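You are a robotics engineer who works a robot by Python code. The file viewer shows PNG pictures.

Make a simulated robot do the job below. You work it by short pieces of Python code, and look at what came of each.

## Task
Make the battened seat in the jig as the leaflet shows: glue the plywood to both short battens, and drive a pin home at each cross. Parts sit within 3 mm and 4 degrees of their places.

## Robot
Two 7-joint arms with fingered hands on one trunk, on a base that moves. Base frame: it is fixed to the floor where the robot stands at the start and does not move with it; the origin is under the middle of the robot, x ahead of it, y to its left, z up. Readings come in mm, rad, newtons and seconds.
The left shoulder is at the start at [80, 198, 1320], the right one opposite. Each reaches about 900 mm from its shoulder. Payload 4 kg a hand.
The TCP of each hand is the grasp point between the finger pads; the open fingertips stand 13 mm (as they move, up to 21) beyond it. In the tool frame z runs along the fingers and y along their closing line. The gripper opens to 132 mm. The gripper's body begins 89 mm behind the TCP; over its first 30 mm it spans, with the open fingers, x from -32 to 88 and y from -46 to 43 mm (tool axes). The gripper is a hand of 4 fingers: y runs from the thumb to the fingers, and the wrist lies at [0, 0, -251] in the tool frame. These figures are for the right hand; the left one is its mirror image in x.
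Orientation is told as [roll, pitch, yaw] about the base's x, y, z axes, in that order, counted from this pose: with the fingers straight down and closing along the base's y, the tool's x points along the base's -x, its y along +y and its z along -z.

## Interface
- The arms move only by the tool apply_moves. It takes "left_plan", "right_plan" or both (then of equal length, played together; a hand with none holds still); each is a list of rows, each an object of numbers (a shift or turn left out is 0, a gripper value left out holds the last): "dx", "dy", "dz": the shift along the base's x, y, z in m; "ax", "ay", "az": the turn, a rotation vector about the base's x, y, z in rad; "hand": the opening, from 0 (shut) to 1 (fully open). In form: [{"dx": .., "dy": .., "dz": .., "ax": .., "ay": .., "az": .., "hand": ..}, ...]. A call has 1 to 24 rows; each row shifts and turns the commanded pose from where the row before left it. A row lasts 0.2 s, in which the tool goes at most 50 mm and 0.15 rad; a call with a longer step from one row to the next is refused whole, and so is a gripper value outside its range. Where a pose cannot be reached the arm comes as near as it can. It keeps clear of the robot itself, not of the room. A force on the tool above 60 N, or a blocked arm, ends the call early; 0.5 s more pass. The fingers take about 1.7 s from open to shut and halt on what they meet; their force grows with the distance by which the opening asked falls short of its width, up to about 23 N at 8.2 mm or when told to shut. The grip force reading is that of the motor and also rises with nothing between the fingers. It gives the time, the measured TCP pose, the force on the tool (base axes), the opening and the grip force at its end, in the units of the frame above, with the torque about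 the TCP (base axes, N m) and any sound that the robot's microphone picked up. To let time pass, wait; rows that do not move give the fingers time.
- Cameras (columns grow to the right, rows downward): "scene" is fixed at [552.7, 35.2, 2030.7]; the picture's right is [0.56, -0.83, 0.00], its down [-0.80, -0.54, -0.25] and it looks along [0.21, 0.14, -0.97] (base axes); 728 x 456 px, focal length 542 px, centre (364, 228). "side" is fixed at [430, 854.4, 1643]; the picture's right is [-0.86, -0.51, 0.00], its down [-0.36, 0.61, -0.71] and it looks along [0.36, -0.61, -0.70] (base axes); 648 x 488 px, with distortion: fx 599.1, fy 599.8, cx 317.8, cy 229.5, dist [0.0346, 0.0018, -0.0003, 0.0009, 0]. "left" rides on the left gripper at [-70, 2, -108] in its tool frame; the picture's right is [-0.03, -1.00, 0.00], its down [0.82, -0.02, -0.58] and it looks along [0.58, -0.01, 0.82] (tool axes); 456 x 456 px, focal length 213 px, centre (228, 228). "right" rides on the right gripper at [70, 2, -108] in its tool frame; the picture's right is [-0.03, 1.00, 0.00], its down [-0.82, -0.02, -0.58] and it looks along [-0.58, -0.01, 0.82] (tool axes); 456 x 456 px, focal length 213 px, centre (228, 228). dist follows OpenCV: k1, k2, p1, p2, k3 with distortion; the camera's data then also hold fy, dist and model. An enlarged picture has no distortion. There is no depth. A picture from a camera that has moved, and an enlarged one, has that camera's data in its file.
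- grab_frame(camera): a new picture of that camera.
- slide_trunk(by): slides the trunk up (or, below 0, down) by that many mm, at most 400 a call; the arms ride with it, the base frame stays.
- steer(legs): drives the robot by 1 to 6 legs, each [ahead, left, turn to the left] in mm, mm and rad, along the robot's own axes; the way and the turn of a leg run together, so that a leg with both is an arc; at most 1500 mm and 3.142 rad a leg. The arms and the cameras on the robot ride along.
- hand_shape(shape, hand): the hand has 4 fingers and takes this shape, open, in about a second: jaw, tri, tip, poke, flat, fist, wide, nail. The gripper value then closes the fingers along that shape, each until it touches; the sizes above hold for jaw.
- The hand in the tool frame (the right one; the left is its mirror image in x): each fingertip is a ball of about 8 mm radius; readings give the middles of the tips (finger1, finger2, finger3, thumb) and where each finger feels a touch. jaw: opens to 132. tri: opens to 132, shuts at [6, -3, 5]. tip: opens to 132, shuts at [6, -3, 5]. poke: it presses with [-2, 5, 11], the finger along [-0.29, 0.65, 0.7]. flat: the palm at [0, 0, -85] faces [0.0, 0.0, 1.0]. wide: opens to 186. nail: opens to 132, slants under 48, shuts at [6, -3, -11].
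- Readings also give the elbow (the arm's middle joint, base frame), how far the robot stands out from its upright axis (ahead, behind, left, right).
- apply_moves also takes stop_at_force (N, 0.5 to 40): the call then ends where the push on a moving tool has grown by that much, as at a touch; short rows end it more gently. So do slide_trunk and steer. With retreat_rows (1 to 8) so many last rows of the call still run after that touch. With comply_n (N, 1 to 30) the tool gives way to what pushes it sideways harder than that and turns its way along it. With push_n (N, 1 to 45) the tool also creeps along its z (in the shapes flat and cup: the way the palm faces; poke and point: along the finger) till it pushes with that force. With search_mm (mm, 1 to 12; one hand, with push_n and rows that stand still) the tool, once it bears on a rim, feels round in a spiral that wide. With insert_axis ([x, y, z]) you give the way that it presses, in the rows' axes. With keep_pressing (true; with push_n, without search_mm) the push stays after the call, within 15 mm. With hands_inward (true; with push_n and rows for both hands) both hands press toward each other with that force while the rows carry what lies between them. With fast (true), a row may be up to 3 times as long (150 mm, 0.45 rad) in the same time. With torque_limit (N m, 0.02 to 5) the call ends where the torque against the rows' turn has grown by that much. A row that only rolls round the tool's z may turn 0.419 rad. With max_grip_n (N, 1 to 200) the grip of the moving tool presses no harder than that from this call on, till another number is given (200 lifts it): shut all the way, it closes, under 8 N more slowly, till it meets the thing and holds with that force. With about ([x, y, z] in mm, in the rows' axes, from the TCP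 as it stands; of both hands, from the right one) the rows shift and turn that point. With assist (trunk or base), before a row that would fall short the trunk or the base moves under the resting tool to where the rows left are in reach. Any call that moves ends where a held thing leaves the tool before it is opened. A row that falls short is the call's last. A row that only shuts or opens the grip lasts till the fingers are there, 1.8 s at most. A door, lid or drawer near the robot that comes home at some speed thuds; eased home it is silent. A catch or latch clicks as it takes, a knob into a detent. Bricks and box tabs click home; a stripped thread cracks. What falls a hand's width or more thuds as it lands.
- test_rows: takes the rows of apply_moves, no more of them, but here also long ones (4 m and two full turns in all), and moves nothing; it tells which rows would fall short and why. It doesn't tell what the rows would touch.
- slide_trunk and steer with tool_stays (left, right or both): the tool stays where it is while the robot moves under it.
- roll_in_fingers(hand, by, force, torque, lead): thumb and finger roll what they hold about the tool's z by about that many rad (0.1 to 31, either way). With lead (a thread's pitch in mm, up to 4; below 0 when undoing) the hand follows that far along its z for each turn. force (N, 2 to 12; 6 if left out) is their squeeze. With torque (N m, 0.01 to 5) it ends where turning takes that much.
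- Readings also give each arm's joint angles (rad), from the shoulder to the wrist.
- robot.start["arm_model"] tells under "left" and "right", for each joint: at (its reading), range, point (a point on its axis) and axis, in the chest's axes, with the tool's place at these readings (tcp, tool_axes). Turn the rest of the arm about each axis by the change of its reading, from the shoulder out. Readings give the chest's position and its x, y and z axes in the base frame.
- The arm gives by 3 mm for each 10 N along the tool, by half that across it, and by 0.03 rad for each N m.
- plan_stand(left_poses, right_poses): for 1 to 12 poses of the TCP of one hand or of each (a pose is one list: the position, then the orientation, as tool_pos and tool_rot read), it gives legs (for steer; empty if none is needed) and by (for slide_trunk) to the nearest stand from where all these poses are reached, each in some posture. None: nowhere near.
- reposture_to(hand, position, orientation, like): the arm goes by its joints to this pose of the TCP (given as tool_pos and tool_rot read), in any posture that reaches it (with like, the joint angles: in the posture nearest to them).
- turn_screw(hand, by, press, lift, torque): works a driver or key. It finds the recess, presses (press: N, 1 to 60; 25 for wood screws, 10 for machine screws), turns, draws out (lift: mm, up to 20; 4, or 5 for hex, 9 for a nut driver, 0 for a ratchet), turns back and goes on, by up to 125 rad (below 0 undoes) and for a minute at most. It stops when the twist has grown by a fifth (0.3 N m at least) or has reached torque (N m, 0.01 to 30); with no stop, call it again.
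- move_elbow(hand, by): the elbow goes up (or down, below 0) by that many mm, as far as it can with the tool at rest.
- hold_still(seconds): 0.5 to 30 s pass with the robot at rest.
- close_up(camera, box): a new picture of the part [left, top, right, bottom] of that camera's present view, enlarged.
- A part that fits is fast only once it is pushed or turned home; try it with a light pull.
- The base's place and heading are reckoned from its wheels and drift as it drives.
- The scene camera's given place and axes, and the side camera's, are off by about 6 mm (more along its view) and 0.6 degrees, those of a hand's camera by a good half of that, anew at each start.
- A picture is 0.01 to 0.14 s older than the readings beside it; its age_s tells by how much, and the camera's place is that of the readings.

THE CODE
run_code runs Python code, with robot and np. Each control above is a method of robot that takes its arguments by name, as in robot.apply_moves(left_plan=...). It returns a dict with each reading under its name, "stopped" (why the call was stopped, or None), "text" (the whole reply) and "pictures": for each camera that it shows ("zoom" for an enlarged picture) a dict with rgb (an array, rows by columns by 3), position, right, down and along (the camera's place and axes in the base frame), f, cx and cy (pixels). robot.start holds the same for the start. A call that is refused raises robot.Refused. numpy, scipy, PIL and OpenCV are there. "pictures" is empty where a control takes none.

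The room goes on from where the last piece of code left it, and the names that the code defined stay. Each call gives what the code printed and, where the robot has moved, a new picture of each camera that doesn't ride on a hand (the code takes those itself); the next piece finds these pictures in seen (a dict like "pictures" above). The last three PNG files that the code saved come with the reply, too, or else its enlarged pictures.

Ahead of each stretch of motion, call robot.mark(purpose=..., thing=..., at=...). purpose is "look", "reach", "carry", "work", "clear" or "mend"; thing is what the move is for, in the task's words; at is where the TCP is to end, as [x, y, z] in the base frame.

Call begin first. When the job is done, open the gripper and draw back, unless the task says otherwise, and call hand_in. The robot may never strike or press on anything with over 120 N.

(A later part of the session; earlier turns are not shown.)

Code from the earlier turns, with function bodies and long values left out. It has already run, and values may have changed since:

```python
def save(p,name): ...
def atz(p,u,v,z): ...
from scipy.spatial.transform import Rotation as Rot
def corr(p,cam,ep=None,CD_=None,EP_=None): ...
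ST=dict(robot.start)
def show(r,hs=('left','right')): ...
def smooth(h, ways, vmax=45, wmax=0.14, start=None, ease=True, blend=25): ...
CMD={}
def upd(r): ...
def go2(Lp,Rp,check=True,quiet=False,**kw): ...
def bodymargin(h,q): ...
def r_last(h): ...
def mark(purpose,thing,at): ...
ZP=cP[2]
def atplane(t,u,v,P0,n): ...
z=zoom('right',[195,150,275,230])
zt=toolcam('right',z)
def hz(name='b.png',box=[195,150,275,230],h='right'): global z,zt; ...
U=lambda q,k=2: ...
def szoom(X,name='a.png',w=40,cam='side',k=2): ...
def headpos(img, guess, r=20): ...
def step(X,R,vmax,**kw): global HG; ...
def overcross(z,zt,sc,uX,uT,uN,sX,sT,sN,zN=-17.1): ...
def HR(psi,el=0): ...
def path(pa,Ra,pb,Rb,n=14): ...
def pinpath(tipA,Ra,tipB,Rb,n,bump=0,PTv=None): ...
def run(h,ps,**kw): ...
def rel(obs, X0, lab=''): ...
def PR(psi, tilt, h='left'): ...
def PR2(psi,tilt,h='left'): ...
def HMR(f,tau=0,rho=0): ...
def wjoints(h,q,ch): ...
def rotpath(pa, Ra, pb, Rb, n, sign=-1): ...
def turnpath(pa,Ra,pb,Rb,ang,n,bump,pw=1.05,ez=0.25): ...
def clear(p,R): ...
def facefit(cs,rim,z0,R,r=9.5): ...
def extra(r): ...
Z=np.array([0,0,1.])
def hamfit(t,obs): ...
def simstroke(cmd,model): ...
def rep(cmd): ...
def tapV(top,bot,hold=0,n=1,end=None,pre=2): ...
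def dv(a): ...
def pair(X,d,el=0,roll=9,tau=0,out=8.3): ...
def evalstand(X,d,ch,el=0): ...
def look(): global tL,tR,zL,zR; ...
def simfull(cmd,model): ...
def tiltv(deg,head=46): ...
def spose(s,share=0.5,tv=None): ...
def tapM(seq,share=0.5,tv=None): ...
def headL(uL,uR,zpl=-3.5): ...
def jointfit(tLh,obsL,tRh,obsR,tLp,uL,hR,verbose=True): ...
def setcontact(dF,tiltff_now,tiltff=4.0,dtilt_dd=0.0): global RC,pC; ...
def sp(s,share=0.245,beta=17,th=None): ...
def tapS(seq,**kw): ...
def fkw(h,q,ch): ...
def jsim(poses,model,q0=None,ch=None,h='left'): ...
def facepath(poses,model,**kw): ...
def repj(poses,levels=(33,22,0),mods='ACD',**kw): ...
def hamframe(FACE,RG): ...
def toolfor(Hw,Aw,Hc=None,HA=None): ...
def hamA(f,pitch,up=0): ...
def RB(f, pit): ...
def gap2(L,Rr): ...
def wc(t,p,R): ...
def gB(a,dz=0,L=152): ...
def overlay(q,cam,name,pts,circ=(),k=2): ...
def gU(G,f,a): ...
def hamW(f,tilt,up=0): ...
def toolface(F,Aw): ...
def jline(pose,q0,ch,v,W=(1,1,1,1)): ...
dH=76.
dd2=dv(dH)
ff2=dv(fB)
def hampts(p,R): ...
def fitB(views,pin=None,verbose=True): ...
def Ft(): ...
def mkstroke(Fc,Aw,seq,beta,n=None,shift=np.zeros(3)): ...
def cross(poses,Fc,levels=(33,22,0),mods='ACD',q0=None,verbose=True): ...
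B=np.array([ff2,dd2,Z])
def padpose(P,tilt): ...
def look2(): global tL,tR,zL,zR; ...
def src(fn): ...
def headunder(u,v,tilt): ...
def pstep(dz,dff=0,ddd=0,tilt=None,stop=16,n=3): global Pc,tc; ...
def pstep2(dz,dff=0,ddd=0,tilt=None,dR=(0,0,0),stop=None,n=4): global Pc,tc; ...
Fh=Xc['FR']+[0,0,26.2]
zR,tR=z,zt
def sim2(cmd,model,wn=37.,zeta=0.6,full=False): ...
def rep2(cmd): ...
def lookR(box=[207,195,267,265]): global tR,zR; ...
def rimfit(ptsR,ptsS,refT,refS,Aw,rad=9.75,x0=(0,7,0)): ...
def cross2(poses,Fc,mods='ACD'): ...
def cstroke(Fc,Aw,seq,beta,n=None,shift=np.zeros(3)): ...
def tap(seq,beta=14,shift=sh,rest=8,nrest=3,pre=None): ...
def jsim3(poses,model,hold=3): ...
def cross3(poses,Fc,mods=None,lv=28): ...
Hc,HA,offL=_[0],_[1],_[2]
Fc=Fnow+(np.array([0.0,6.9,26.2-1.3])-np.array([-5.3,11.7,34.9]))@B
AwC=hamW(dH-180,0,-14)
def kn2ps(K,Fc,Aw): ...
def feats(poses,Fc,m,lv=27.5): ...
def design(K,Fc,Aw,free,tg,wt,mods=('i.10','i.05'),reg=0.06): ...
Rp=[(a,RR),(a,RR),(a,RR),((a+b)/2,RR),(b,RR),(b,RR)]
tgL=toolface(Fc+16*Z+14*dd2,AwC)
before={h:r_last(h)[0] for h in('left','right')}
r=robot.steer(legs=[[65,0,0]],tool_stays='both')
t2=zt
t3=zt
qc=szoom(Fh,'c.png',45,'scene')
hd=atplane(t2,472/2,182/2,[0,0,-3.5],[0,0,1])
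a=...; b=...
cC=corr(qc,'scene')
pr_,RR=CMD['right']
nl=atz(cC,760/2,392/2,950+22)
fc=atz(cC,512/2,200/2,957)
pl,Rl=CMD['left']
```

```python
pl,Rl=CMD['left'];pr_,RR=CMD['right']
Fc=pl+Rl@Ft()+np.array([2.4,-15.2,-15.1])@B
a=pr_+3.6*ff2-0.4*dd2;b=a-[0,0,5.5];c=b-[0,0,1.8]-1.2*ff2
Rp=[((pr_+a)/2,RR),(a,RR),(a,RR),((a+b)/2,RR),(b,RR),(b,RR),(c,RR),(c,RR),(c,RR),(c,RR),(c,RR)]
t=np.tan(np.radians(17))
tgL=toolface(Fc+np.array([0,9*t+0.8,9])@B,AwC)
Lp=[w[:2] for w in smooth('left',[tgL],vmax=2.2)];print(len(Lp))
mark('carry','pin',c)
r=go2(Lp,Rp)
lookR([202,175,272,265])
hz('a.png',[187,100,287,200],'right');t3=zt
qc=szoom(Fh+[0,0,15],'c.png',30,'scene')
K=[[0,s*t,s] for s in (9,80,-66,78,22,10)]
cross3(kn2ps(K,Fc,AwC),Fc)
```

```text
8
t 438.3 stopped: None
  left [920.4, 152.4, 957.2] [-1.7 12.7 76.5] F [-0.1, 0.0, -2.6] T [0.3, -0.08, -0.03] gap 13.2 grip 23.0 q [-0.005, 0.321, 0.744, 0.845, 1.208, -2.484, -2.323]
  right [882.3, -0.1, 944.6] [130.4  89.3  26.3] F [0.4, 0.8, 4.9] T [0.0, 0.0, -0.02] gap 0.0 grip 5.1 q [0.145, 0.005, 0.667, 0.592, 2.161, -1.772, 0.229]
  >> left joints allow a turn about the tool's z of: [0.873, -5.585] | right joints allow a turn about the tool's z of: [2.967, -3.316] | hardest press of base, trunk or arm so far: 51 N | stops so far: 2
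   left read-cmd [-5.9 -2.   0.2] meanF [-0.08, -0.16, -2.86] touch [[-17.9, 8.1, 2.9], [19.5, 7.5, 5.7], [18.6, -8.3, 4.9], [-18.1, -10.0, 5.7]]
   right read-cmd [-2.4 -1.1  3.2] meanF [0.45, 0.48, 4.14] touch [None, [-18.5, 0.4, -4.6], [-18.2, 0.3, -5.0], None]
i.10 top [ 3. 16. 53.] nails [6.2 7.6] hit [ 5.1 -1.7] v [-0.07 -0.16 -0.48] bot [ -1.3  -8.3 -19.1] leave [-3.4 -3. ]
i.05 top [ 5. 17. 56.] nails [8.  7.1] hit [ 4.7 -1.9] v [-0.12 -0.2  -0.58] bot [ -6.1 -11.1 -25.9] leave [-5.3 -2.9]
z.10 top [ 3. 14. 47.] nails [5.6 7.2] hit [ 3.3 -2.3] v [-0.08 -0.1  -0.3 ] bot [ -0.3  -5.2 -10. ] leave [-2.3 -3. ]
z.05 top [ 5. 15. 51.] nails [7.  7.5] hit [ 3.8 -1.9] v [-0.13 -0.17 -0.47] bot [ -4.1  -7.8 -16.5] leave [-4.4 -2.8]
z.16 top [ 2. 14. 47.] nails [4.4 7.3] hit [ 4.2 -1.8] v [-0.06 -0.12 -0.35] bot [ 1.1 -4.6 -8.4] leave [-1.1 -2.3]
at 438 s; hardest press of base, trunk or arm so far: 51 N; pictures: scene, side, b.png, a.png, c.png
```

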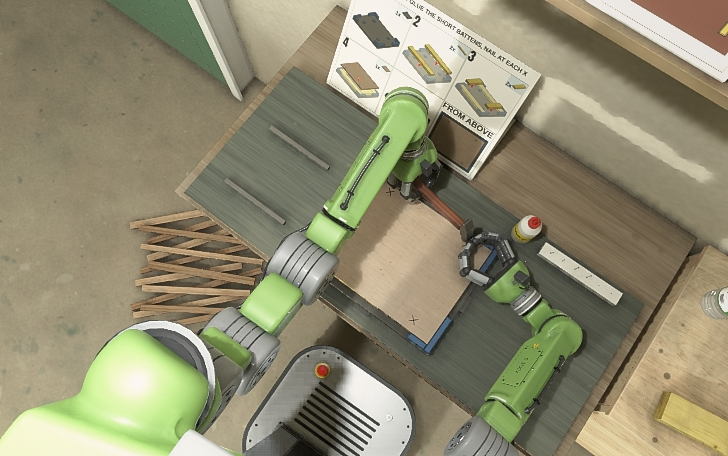

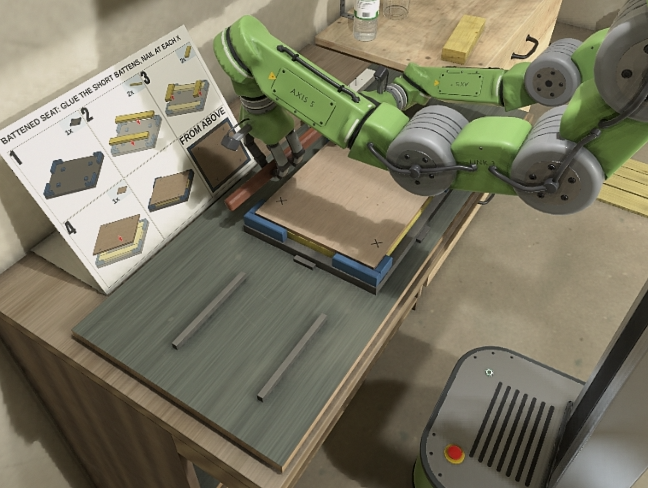

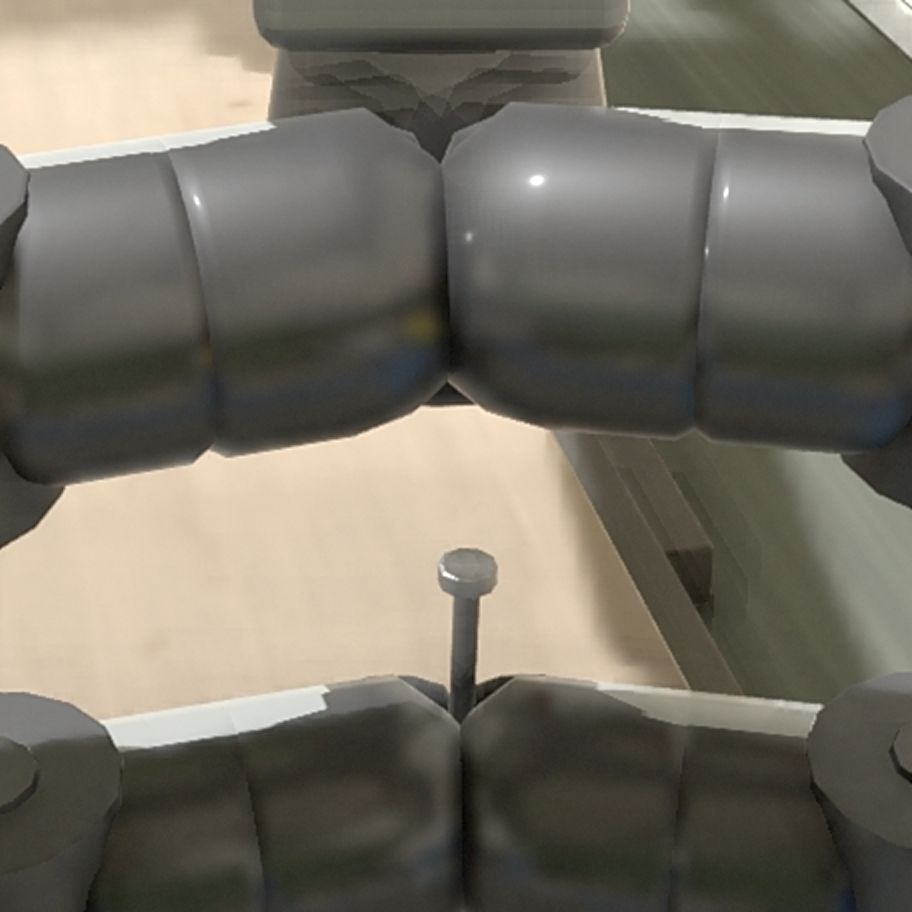

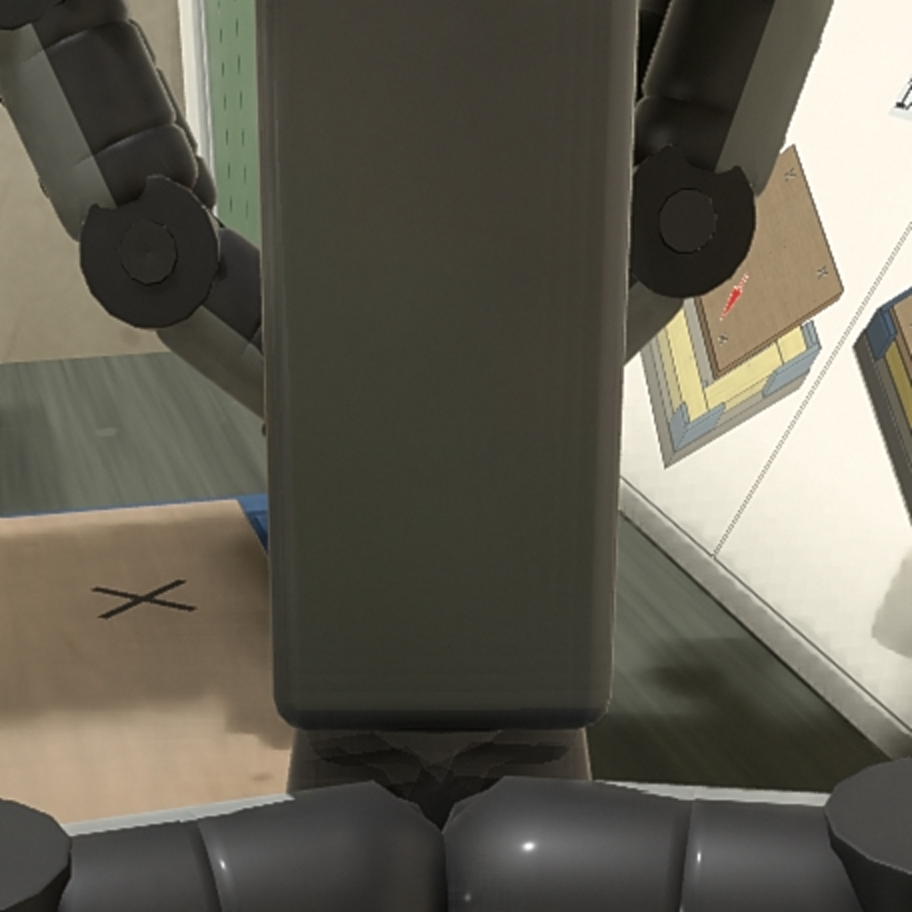

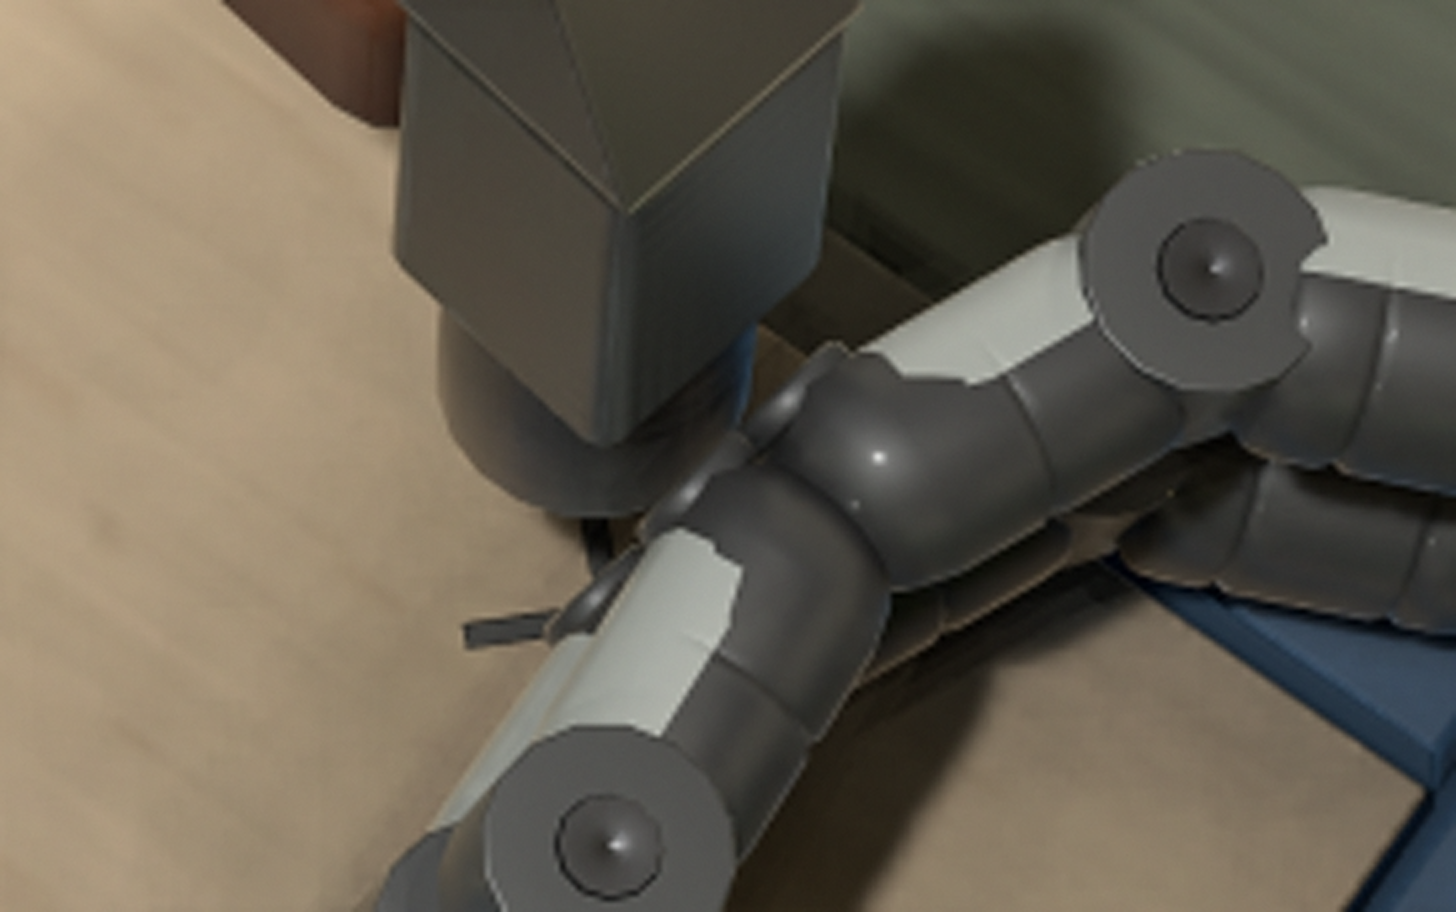

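```python
hd=atplane(tR,468/2,565/2,[0,0,-3.5],[0,0,1]);print('head',hd.round(2))
for zz in (1,2,3,4,5): 
    a=atplane(t3,274/2,728/2,[0,0,zz],[0,0,1]);b=atplane(t3,610/2,728/2,[0,0,zz],[0,0,1]);e=atplane(tR,445/2,405/2,[0,0,zz-4.8],[0,0,1]);print(zz,a.round(1),b.round(1),(b-a)[1].round(1),'edge',e.round(1),'len',((a+b)/2-e)[0].round(1))
cC=corr(qc,'scene')
nl=atz(cC,738/2,435/2,944.5+22);fc=atz(cC,597/2,374/2,947);print((B@(fc-nl)).round(1))
cr=atz(cC,612/2,617/2,ZP);print('cross',cr.round(1),'face-cross',(B@(fc-cr)).round(1),'nails-cross',(B@(nl-cr)).round(1))
K=[[0,s*t,s] for s in (9,80,-66,78,22,10)]
K=design(K,Fc,AwC,[1,2,3],tg=([0,0,0,0,0],[10.0,0,-2.5,0.5,6]),wt=([.3,1,1,1,.2],[.7,1.5,.3,.3,.3]),reg=0.08)
print(K.round(1),np.linalg.norm(np.diff(K,axis=0),axis=1).round())
cross3(kn2ps(K,Fc,AwC),Fc)
```

```text
head [-4.9  1.1 -3.5]
1 [25.3 -9.7  1. ] [24.7  9.7  1. ] 19.4 edge [ 6.3 -0.1 -3.8] len 18.8
2 [24.9 -9.8  2. ] [24.3  9.8  2. ] 19.6 edge [ 5.6 -0.1 -2.8] len 19.0
3 [24.5 -9.8  3. ] [23.9  9.9  3. ] 19.8 edge [ 5.  -0.1 -1.8] len 19.2
4 [24.1 -9.9  4. ] [23.5 10.   4. ] 19.9 edge [ 4.4 -0.1 -0.8] len 19.4
5 [ 23.7 -10.    5. ] [23.  10.1  5. ] 20.1 edge [ 3.8 -0.   0.2] len 19.6
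[  2.    9.7 -19.5]
cross [879.2  -5.2 913.5] face-cross [ 0.6 10.9 33.5] nails-cross [-1.4  1.2 53. ]
[[  0.    2.8   9. ]
 [-22.8  24.4  80. ]
 [  9.5 -14.7 -66. ]
 [  3.3  32.4  78. ]
 [  0.    6.7  22. ]
 [  0.    3.1  10. ]] [ 78. 155. 152.  62.  13.]
i.10 top [-12.  16.  53.] nails [-3.4  9.3] hit [1.3 1. ] v [ 0.04 -0.14 -0.48] bot [  1.2  -3.9 -18.8] leave [1.1 2.8]
i.05 top [-10.  17.  56.] nails [-1.   8.9] hit [0.9 0.7] v [-0.01 -0.18 -0.58] bot [ -2.6  -6.7 -25.4] leave [-0.6  2.2]
z.10 top [-10.  14.  47.] nails [-3.4  8.7] hit [0.2 0.4] v [ 0.   -0.08 -0.29] bot [ 0.9 -1.2 -9.8] leave [0.5 2.1]
z.05 top [-8. 16. 51.] nails [-1.8  9. ] hit [0.1 0.5] v [-0.04 -0.15 -0.46] bot [ -2.6  -4.  -16.1] leave [-1.4  1.8]
z.16 top [-11.  14.  47.] nails [-4.5  8.7] hit [0.8 0.7] v [ 0.02 -0.1  -0.35] bot [ 1.4 -1.  -8.3] leave [1.3 2.6]
at 438 s; hardest press of base, trunk or arm so far: 51 N; pictures: none, as the robot has not moved
```

```python
Fc=Fc+np.array([0.8,-0.5,0.2])@B
AwC=hamW(dH-185,0,-14)
K=[[0,s*t,s] for s in (9,78,-58,79,22,10)]
K=design(K,Fc,AwC,[1,2,3],tg=([0,0,0,0,0],[9.8,0,-2.0,0.5,6]),wt=([.3,1,1,1,.2],[.7,2.5,.3,.3,.3]),reg=0.10)
print(K.round(1),np.linalg.norm(np.diff(K,axis=0),axis=1).round())
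cross3(kn2ps(K,Fc,AwC),Fc);rep2(list(K[:,2]))
p,R=toolface(Fc,AwC);print(p.round(1),(p+R@[-18,-13.5,5]).round(),(p+R@[-18,13.5,5]).round(),(p+R@(Hc-267*HA[:,0])).round())
```

```text
[[  0.    2.8   9. ]
 [-18.5  25.1  78. ]
 [  7.5 -13.4 -58. ]
 [  5.2  30.2  79. ]
 [  0.    6.7  22. ]
 [  0.    3.1  10. ]] [ 75. 144. 144.  62.  13.]
i.10 top [-9. 16. 52.] nails [-1.6  9.3] hit [1.6 0.7] v [ 0.01 -0.12 -0.4 ] bot [  0.9  -2.9 -13.5] leave [1.1 1.5]
i.05 top [-8. 18. 55.] nails [0.1 9.6] hit [0.9 0.9] v [-0.03 -0.17 -0.51] bot [ -2.8  -5.4 -19.4] leave [-0.8  1.1]
z.10 top [-8. 15. 47.] nails [-2.2  9.3] hit [0.3 0.7] v [-0.01 -0.06 -0.21] bot [ 0.8 -0.3 -5.2] leave [0.6 1.5]
z.05 top [-6. 16. 50.] nails [-0.7  9.7] hit [-0.4  0.2] v [-0.07 -0.13 -0.37] bot [ -2.7  -2.9 -10.9] leave [-1.5  0.7]
z.16 top [-8. 14. 46.] nails [-3.2  9.3] hit [0.9 0.5] v [-0.   -0.06 -0.21] bot [ 1.2 -0.1 -4. ] leave [1.5 1.7]
[np.float64(9.0), np.float64(78.0), np.float64(-58.0), np.float64(79.0), np.float64(22.0), np.float64(10.0)] A top 52 bot -13 v 0.48 | B top 49 bot -9 v 0.39 | C top 46 bot -3 v 0.28 | D top 47 bot -4 v 0.36 |
[935.8 143.4 948.2] [954. 155. 940.] [928. 163. 939.] [974. 254. 914.]
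at 438 s; hardest press of base, trunk or arm so far: 51 N; pictures: none, as the robot has not moved
```

```python
K[1:4,1]-=0.7;K[1:4,0]-=0.8
pl,Rl=CMD['left'];p0=kn2ps([K[0]+[0,0.6,0]],Fc,AwC)[0]
pre=[((pl+p0[0])/2,Rot.from_matrix([Rl,p0[1]]).mean().as_matrix()),p0,p0]
ps=pre+kn2ps(K[1:],Fc,AwC)+kn2ps([[0,4,9]]*3,Fc,AwC)
mark('work','pin',toolface(Fc,AwC)[0])
t0=ST['t'];r=run('left',ps,fast=True)
print('rows',len(ps),'dt',round(r['t']-t0,2),'| right',r['right_tool_pos'],r.get('right_mean force'),r.get('right_touch'),r['chest position'],extra(r))
lookR([202,175,272,265])
hz('a.png',[196,300,256,370],'left');zL,tL=z,zt
qc=szoom(Fh+[0,0,15],'c.png',30,'scene')
```

```text
t 440.7 stopped: None
  left [934.6, 150.0, 959.2] [-2.  12.8 71.6] F [0.4, 0.6, -3.2] T [0.28, -0.08, -0.03] gap 12.2 grip 23.2 q [-0.014, 0.391, 0.756, 0.717, 1.159, -2.419, -2.456]
  >> left joints allow a turn about the tool's z of: [0.698, -5.76] | hardest press of base, trunk or arm so far: 51 N | stops so far: 2
 tips [[-18.1, 12.6, 3.5], [17.4, 13.8, 3.7], [17.6, -13.9, 4.2], [-18.1, -14.0, 5.3]] touch [[-18.5, 7.7, 3.0], [18.9, 8.9, 3.8], [18.0, -9.0, 3.7], [-18.1, -9.3, 6.3]] meanF [0.21, 0.29, -2.49]
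rows 11 dt 2.4 | right [882.8, -0.1, 942.6] [-0.63, 0.07, 1.5] [None, [-16.6, 0.5, -4.2], [-21.1, -0.7, -3.8], None] [332.0, 9.9, 1344.0] ['t: 440.7', 'hardest press of base, trunk or arm so far: 51 N', 'stops so far: 2']
at 441 s; hardest press of base, trunk or arm so far: 51 N; pictures: scene, side, b.png, a.png, c.png
```

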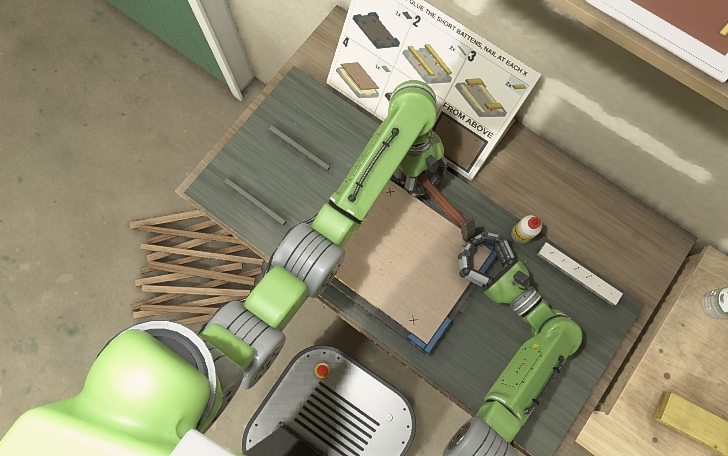

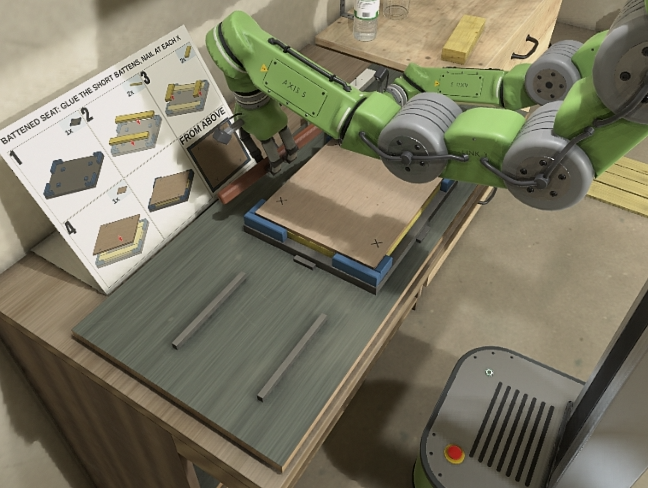

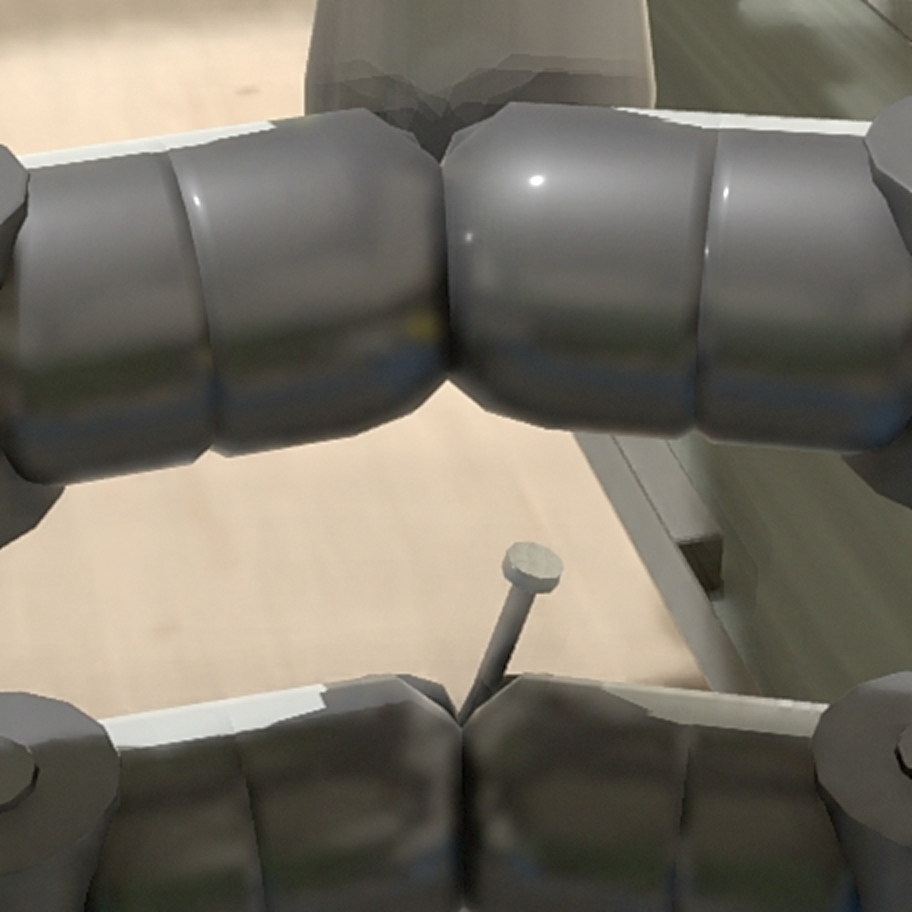

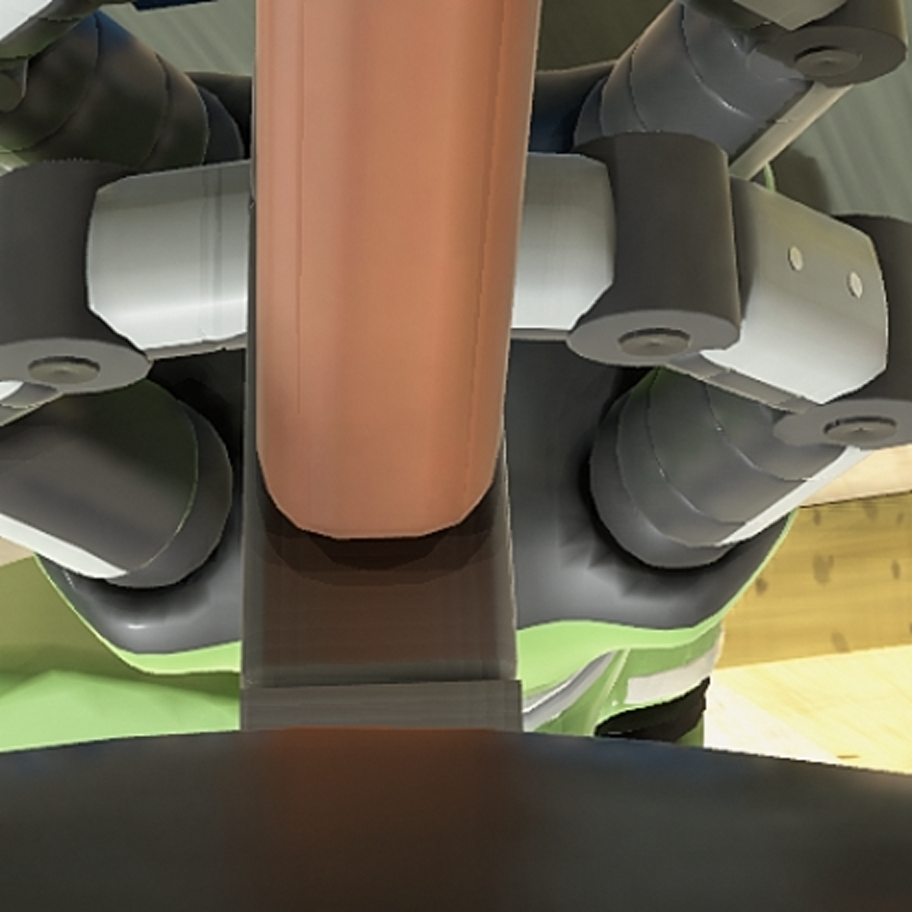

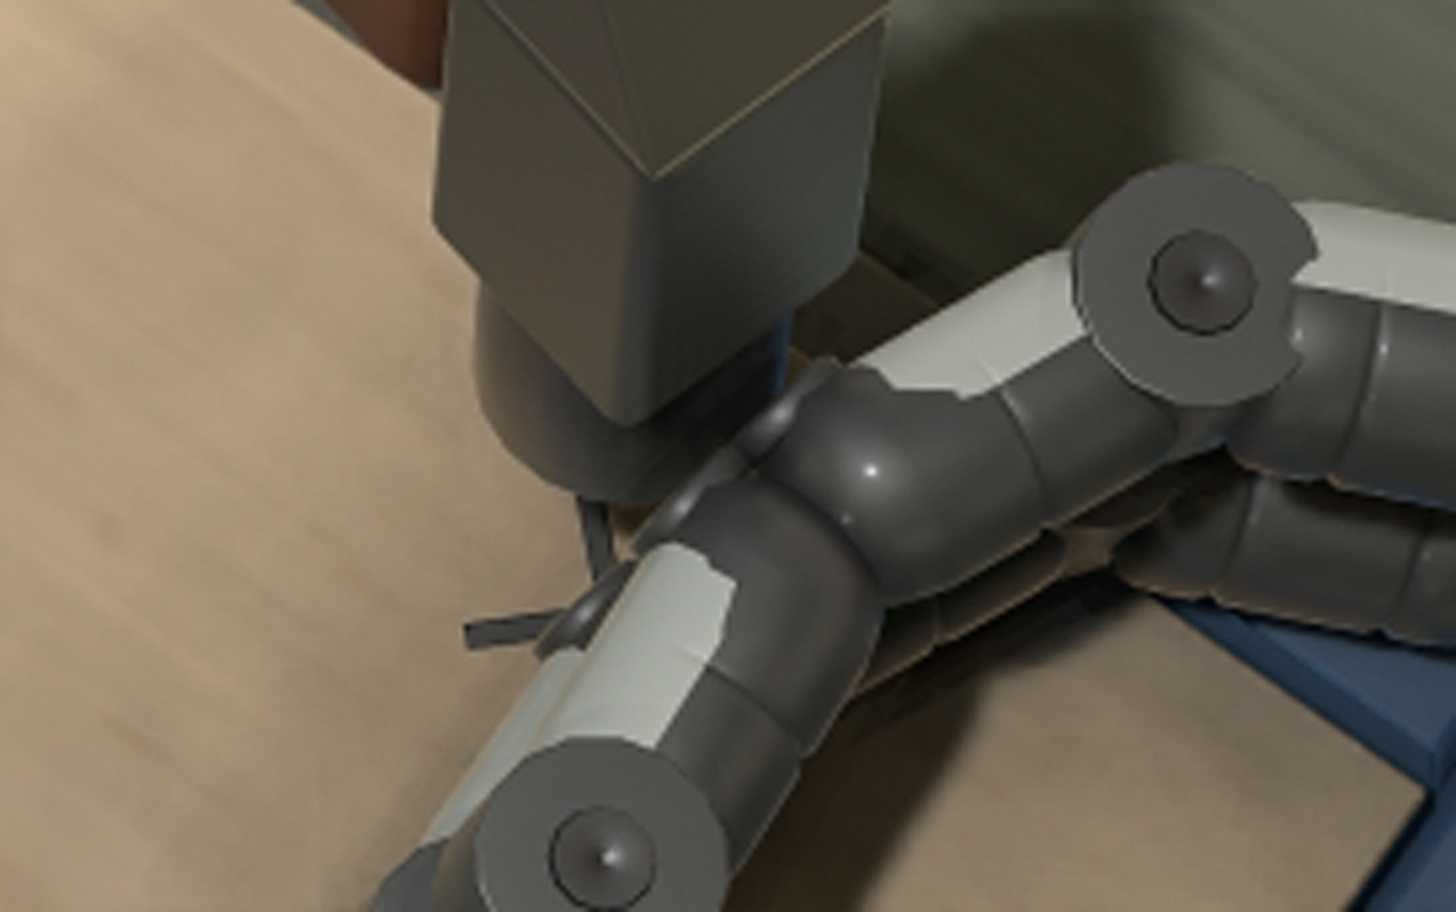

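```python
print(r['text'])
r=robot.hold_still(seconds=0.5);upd(r);print(r['chest position'],r['chest axes'],r['trunk travel left (down, up)'],r['right_tool_pos'],r['right_joint angles'],r['right_mean force'])
```

```text
t: 440.7
left_tool_pos: [934.6, 150.0, 959.2]
left_tool_rot: [-0.035, 0.223, 1.249]
left_contact_force: [0.4, 0.6, -3.2]
left_mean force: [0.21, 0.29, -2.49]
left_torque: [0.28, -0.08, -0.03]
left_finger_gap: 12.2
left_grasp_force: 23.2
left_shape: jaw
left_fingertips: [[-18.1, 12.6, 3.5], [17.4, 13.8, 3.7], [17.6, -13.9, 4.2], [-18.1, -14.0, 5.3]]
left_touch: [[-18.5, 7.7, 3.0], [18.9, 8.9, 3.8], [18.0, -9.0, 3.7], [-18.1, -9.3, 6.3]]
left_joint angles: [-0.014, 0.391, 0.756, 0.717, 1.159, -2.419, -2.456]
left_elbow: [638.5, 204.7, 1153.4]
right_tool_pos: [882.8, -0.1, 942.6]
right_tool_rot: [2.288, 1.561, 0.472]
right_contact_force: [-0.2, 0.5, 1.5]
right_mean force: [-0.63, 0.07, 1.5]
right_torque: [-0.02, 0.03, 0.01]
right_finger_gap: 0.0
right_grasp_force: 4.8
right_shape: nail
right_fingertips: [[18.0, 5.2, -10.3], [-18.5, 6.1, -10.9], [-18.0, -5.5, -11.0], [18.5, -6.2, -11.0]]
right_touch: [-, [-16.6, 0.5, -4.2], [-21.1, -0.7, -3.8], -]
right_joint angles: [0.145, -0.003, 0.677, 0.597, 2.157, -1.772, 0.239]
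right_elbow: [539.9, -207.9, 1069.6]
left joints allow a turn about the tool's z of: [0.698, -5.76]
trunk travel left (down, up): [-757.0, 83.0]
robot x, y, heading: [327.8, 11.7, 0.008]
stands out: [678.0, 275.0, 275.0, 315.0]
chest position: [332.0, 9.9, 1344.0]
chest axes: [[1.0, 0.0062, -0.0025], [-0.0062, 1.0, -0.0001], [0.0025, 0.0001, 1.0]]
hardest press of base, trunk or arm so far: 51 N
stops so far: 2
[332.3, 9.7, 1344.0] [[1.0, 0.0062, -0.0028], [-0.0062, 1.0, 0.0], [0.0028, 0.0, 1.0]] [-757.0, 83.0] [883.0, -0.2, 942.6] [0.145, -0.003, 0.677, 0.597, 2.157, -1.772, 0.239] [-0.16, 0.38, 2.46]
at 441 s; hardest press of base, trunk or arm so far: 51 N; pictures: scene, side
```

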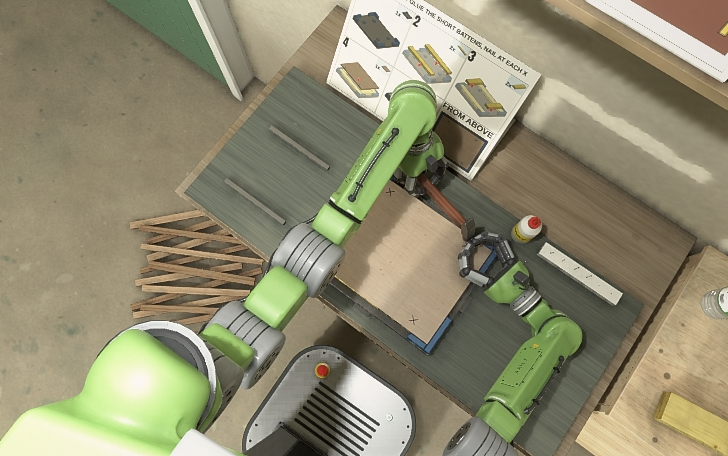

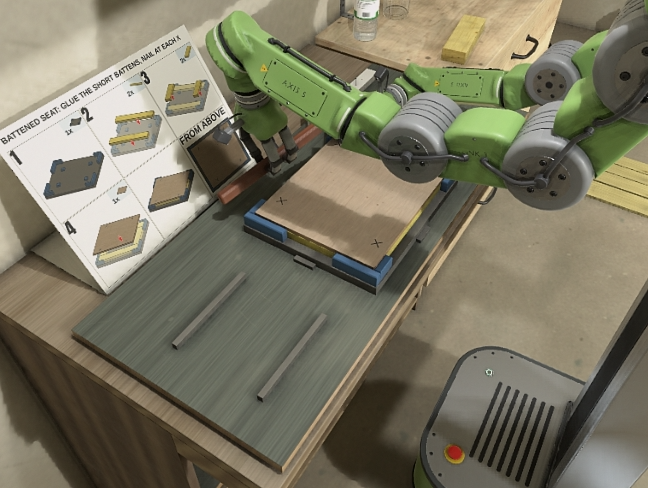

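```python
pl,Rl=CMD['left'];pr_,RR=CMD['right']
Fnow=pl+Rl@Ft();print('face now (cmd frame)',Fnow.round(1),'Fc',Fc.round(1))
# cmd-frame offset: Fc is the cmd-frame face centre that is truly at cross+(0,7.2,24.9)
offC=Fc-(np.array([879.2,-5.2,ZP])+np.array([0,7.2,24.9])@B);print('offC',offC.round(1))
fS=247.5
FS=np.array([891,38,ZP+9.75*np.sin(np.radians(16))])+offC
AwS=hamW(fS,0,-15.0)
ways=[toolface(Fnow+22*dd2-[0,0,4],hamW(249,0,-14.5))+(None,12),toolface(FS+[0,0,7],AwS)+(None,12),toolface(FS-[0,0,2.0],AwS)+(None,4)]
Lp=[w[:2] for w in smooth('left',ways)];print(len(Lp))
a=pr_-[0,0,0.8];b=a-5.4*ff2+[0,0,1.2]
Rp=[(pr_,RR)]*2+[(a,RR)]+[(a+(b-a)*k,RR) for k in (.25,.5,.75,1,1)]
mark('mend','hammer',Lp[-1][0])
r=go2(Lp+[Lp[-1]]*2,Rp)
lookR([202,175,272,265])
qs=szoom(np.array([945,170,915.]),'c.png',130,'side')
```

```text
face now (cmd frame) [887.3   4.3 949.2] Fc [886.4   0.4 940.2]
offC [ 5.4 -1.4  1.8]
8
t 443.4 stopped: None
  left [952.0, 177.4, 923.5] [-1.7 13.8 68.2] F [-0.6, 0.3, -2.3] T [0.2, -0.07, -0.01] gap 12.2 grip 23.1 q [0.044, 0.552, 0.52, 0.672, 1.063, -2.276, -2.695]
  right [878.3, 1.7, 942.9] [124.   89.5  20. ] F [1.8, -0.8, 2.1] T [-0.02, -0.01, -0.04] gap 0.0 grip 5.1 q [0.143, -0.031, 0.693, 0.618, 2.155, -1.768, 0.243]
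  >> left joints allow a turn about the tool's z of: [0.349, -5.934] | right joints allow a turn about the tool's z of: [2.967, -3.316] | hardest press of base, trunk or arm so far: 51 N | stops so far: 2
   left read-cmd [-5.5 -2.1  2.2] meanF [-0.16, -0.55, -2.04] touch [[-18.3, 7.8, 3.4], [18.1, 8.3, 3.7], [17.2, -9.4, 3.7], [-18.8, -9.5, 6.4]]
   right read-cmd [-1.2 -0.6  1.1] meanF [1.41, -0.54, 2.43] touch [None, [-17.1, 0.1, -4.0], [-20.4, 0.2, -3.9], None]
at 443 s; hardest press of base, trunk or arm so far: 51 N; pictures: scene, side, b.png, c.png
```

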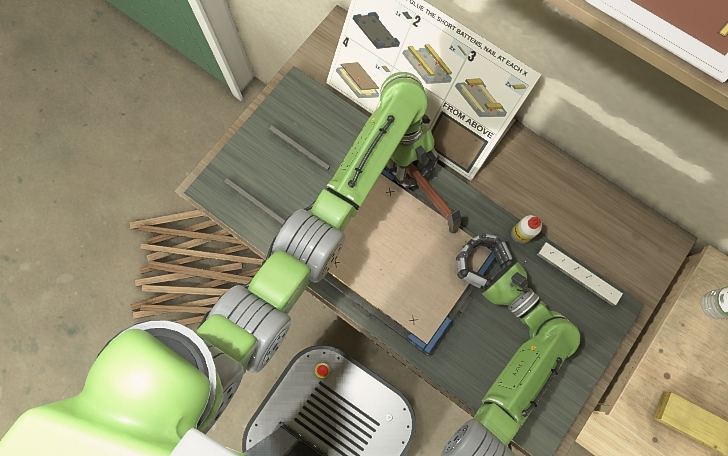

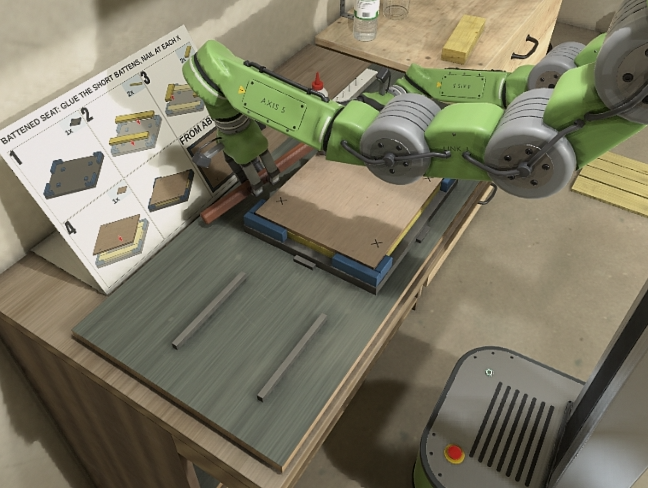

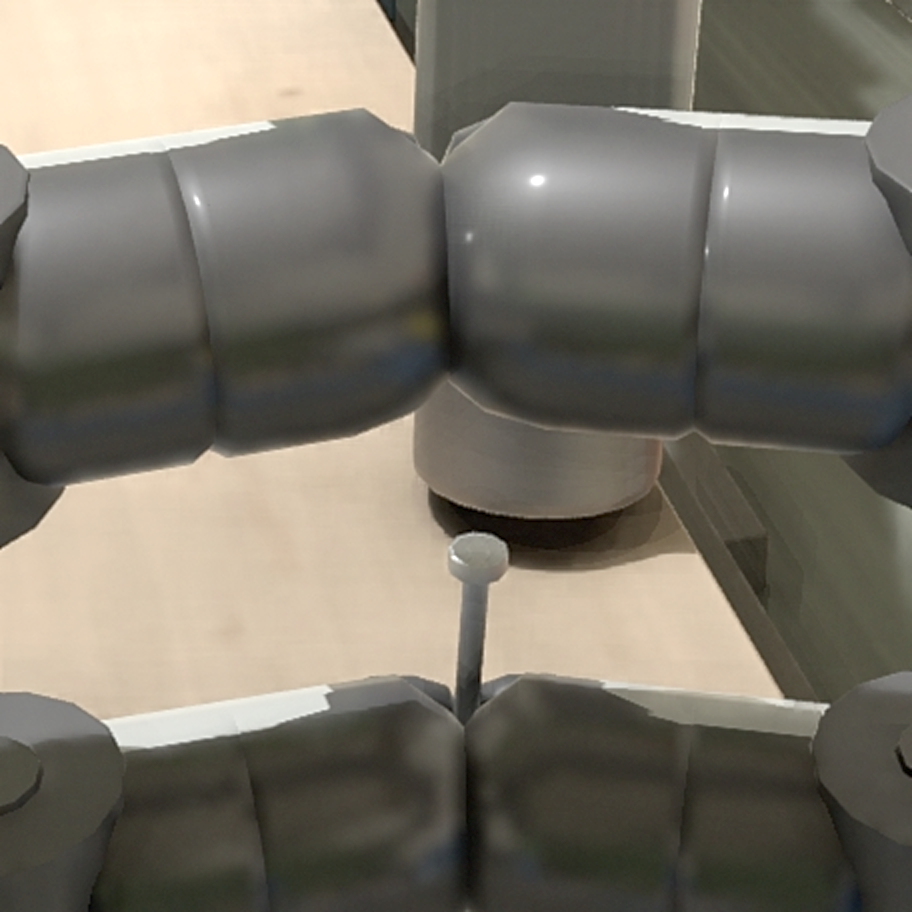

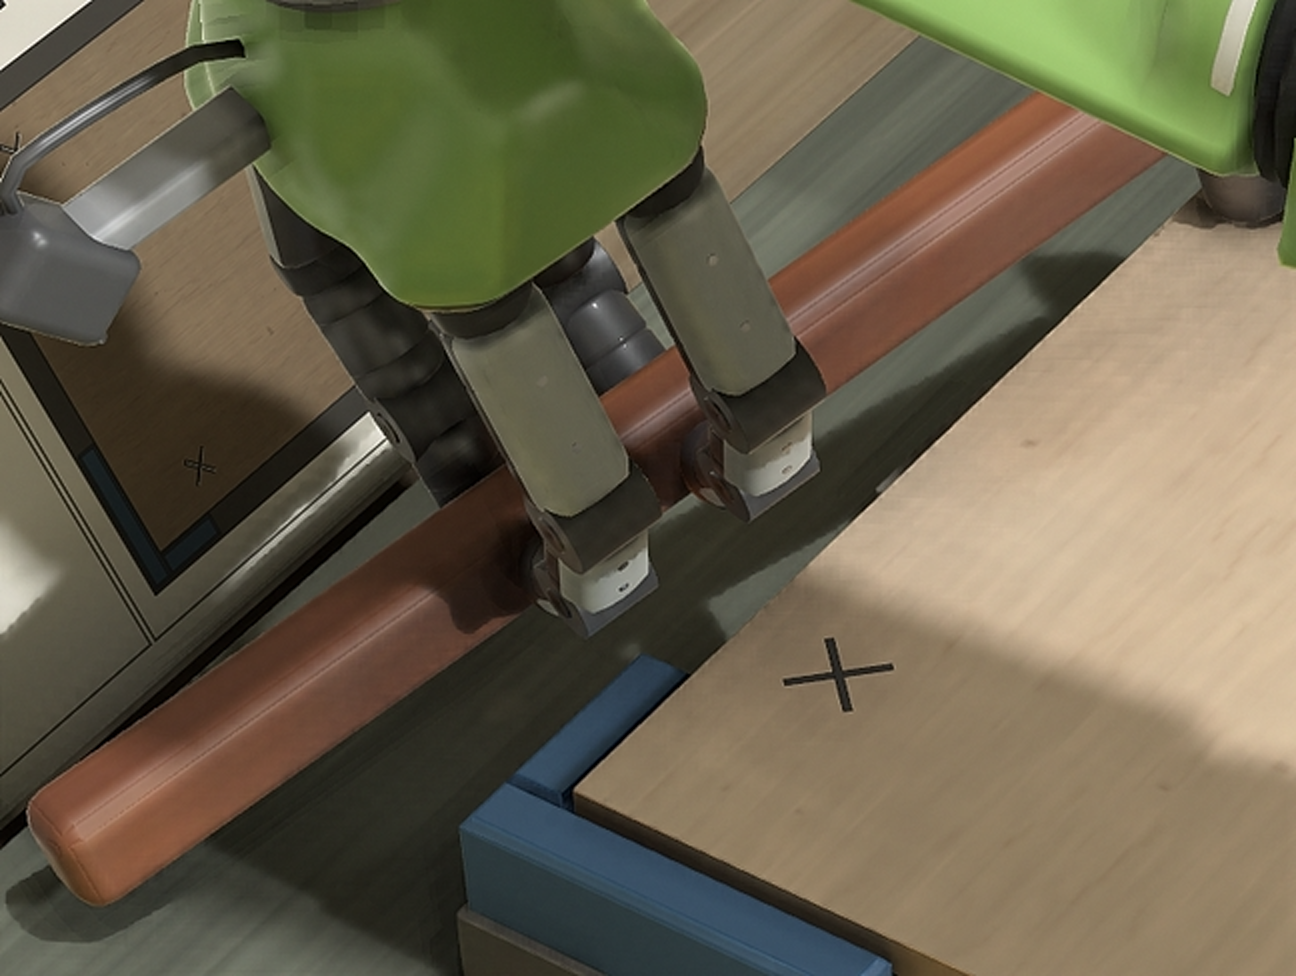

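```python
pl,Rl=CMD['left']
mark('mend','hammer',pl-[0,0,4])
r=run('left',[(pl-[0,0,k],Rl) for k in (1.5,3,4,4,4,4)],stop_at_force=3.5)
if not r['stopped'] : pass
r=robot.apply_moves(left_plan=[{'hand':0.112},{},{},{}]);upd(r);show(r,('left',));print(r['left_fingertips'],r.get('left_touch'),r.get('left_mean force'))
qs=szoom(np.array([945,170,915.]),'c.png',130,'side')
hz('a.png',[168,158,288,378],'left');zL,tL=z,zt
```

```text
t 444.8 stopped: None
  left [952.5, 178.7, 919.7] [-1.7 14.1 68.2] F [0.5, 0.0, -1.6] T [0.04, -0.05, 0.01] gap 12.2 grip 23.5 q [0.047, 0.555, 0.508, 0.67, 1.059, -2.264, -2.705]
  >> left joints allow a turn about the tool's z of: [0.349, -5.934] | hardest press of base, trunk or arm so far: 51 N | stops so far: 2
 tips [[-18.1, 12.6, 3.5], [18.9, 12.3, 4.7], [17.6, -13.9, 4.2], [-18.1, -14.0, 5.3]] touch [[-17.1, 7.5, 2.4], [17.8, 8.1, 4.0], [17.8, -8.9, 4.3], [-18.4, -10.0, 6.4]] meanF [-0.16, -0.52, -0.96]
t 446.1 stopped: None
  left [952.4, 179.1, 919.2] [-1.9 13.6 68.2] F [0.2, -0.3, 0.8] T [-0.01, 0.01, 0.0] gap 15.1 grip 0.1 q [0.045, 0.548, 0.51, 0.679, 1.052, -2.26, -2.709]
  >> left joints allow a turn about the tool's z of: [0.349, -5.934] | hardest press of base, trunk or arm so far: 51 N | stops so far: 2
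[[-17.8, 15.1, 3.0], [18.2, 15.9, 5.5], [17.7, -16.5, 5.4], [-17.8, -16.8, 5.6]] [[-17.8, 7.9, 3.6], [19.3, 8.3, 4.6], [18.0, -9.5, 5.4], [-18.0, -11.1, 6.1]] [0.2, -0.29, 0.66]
at 446 s; hardest press of base, trunk or arm so far: 51 N; pictures: scene, side, c.png, a.png
```

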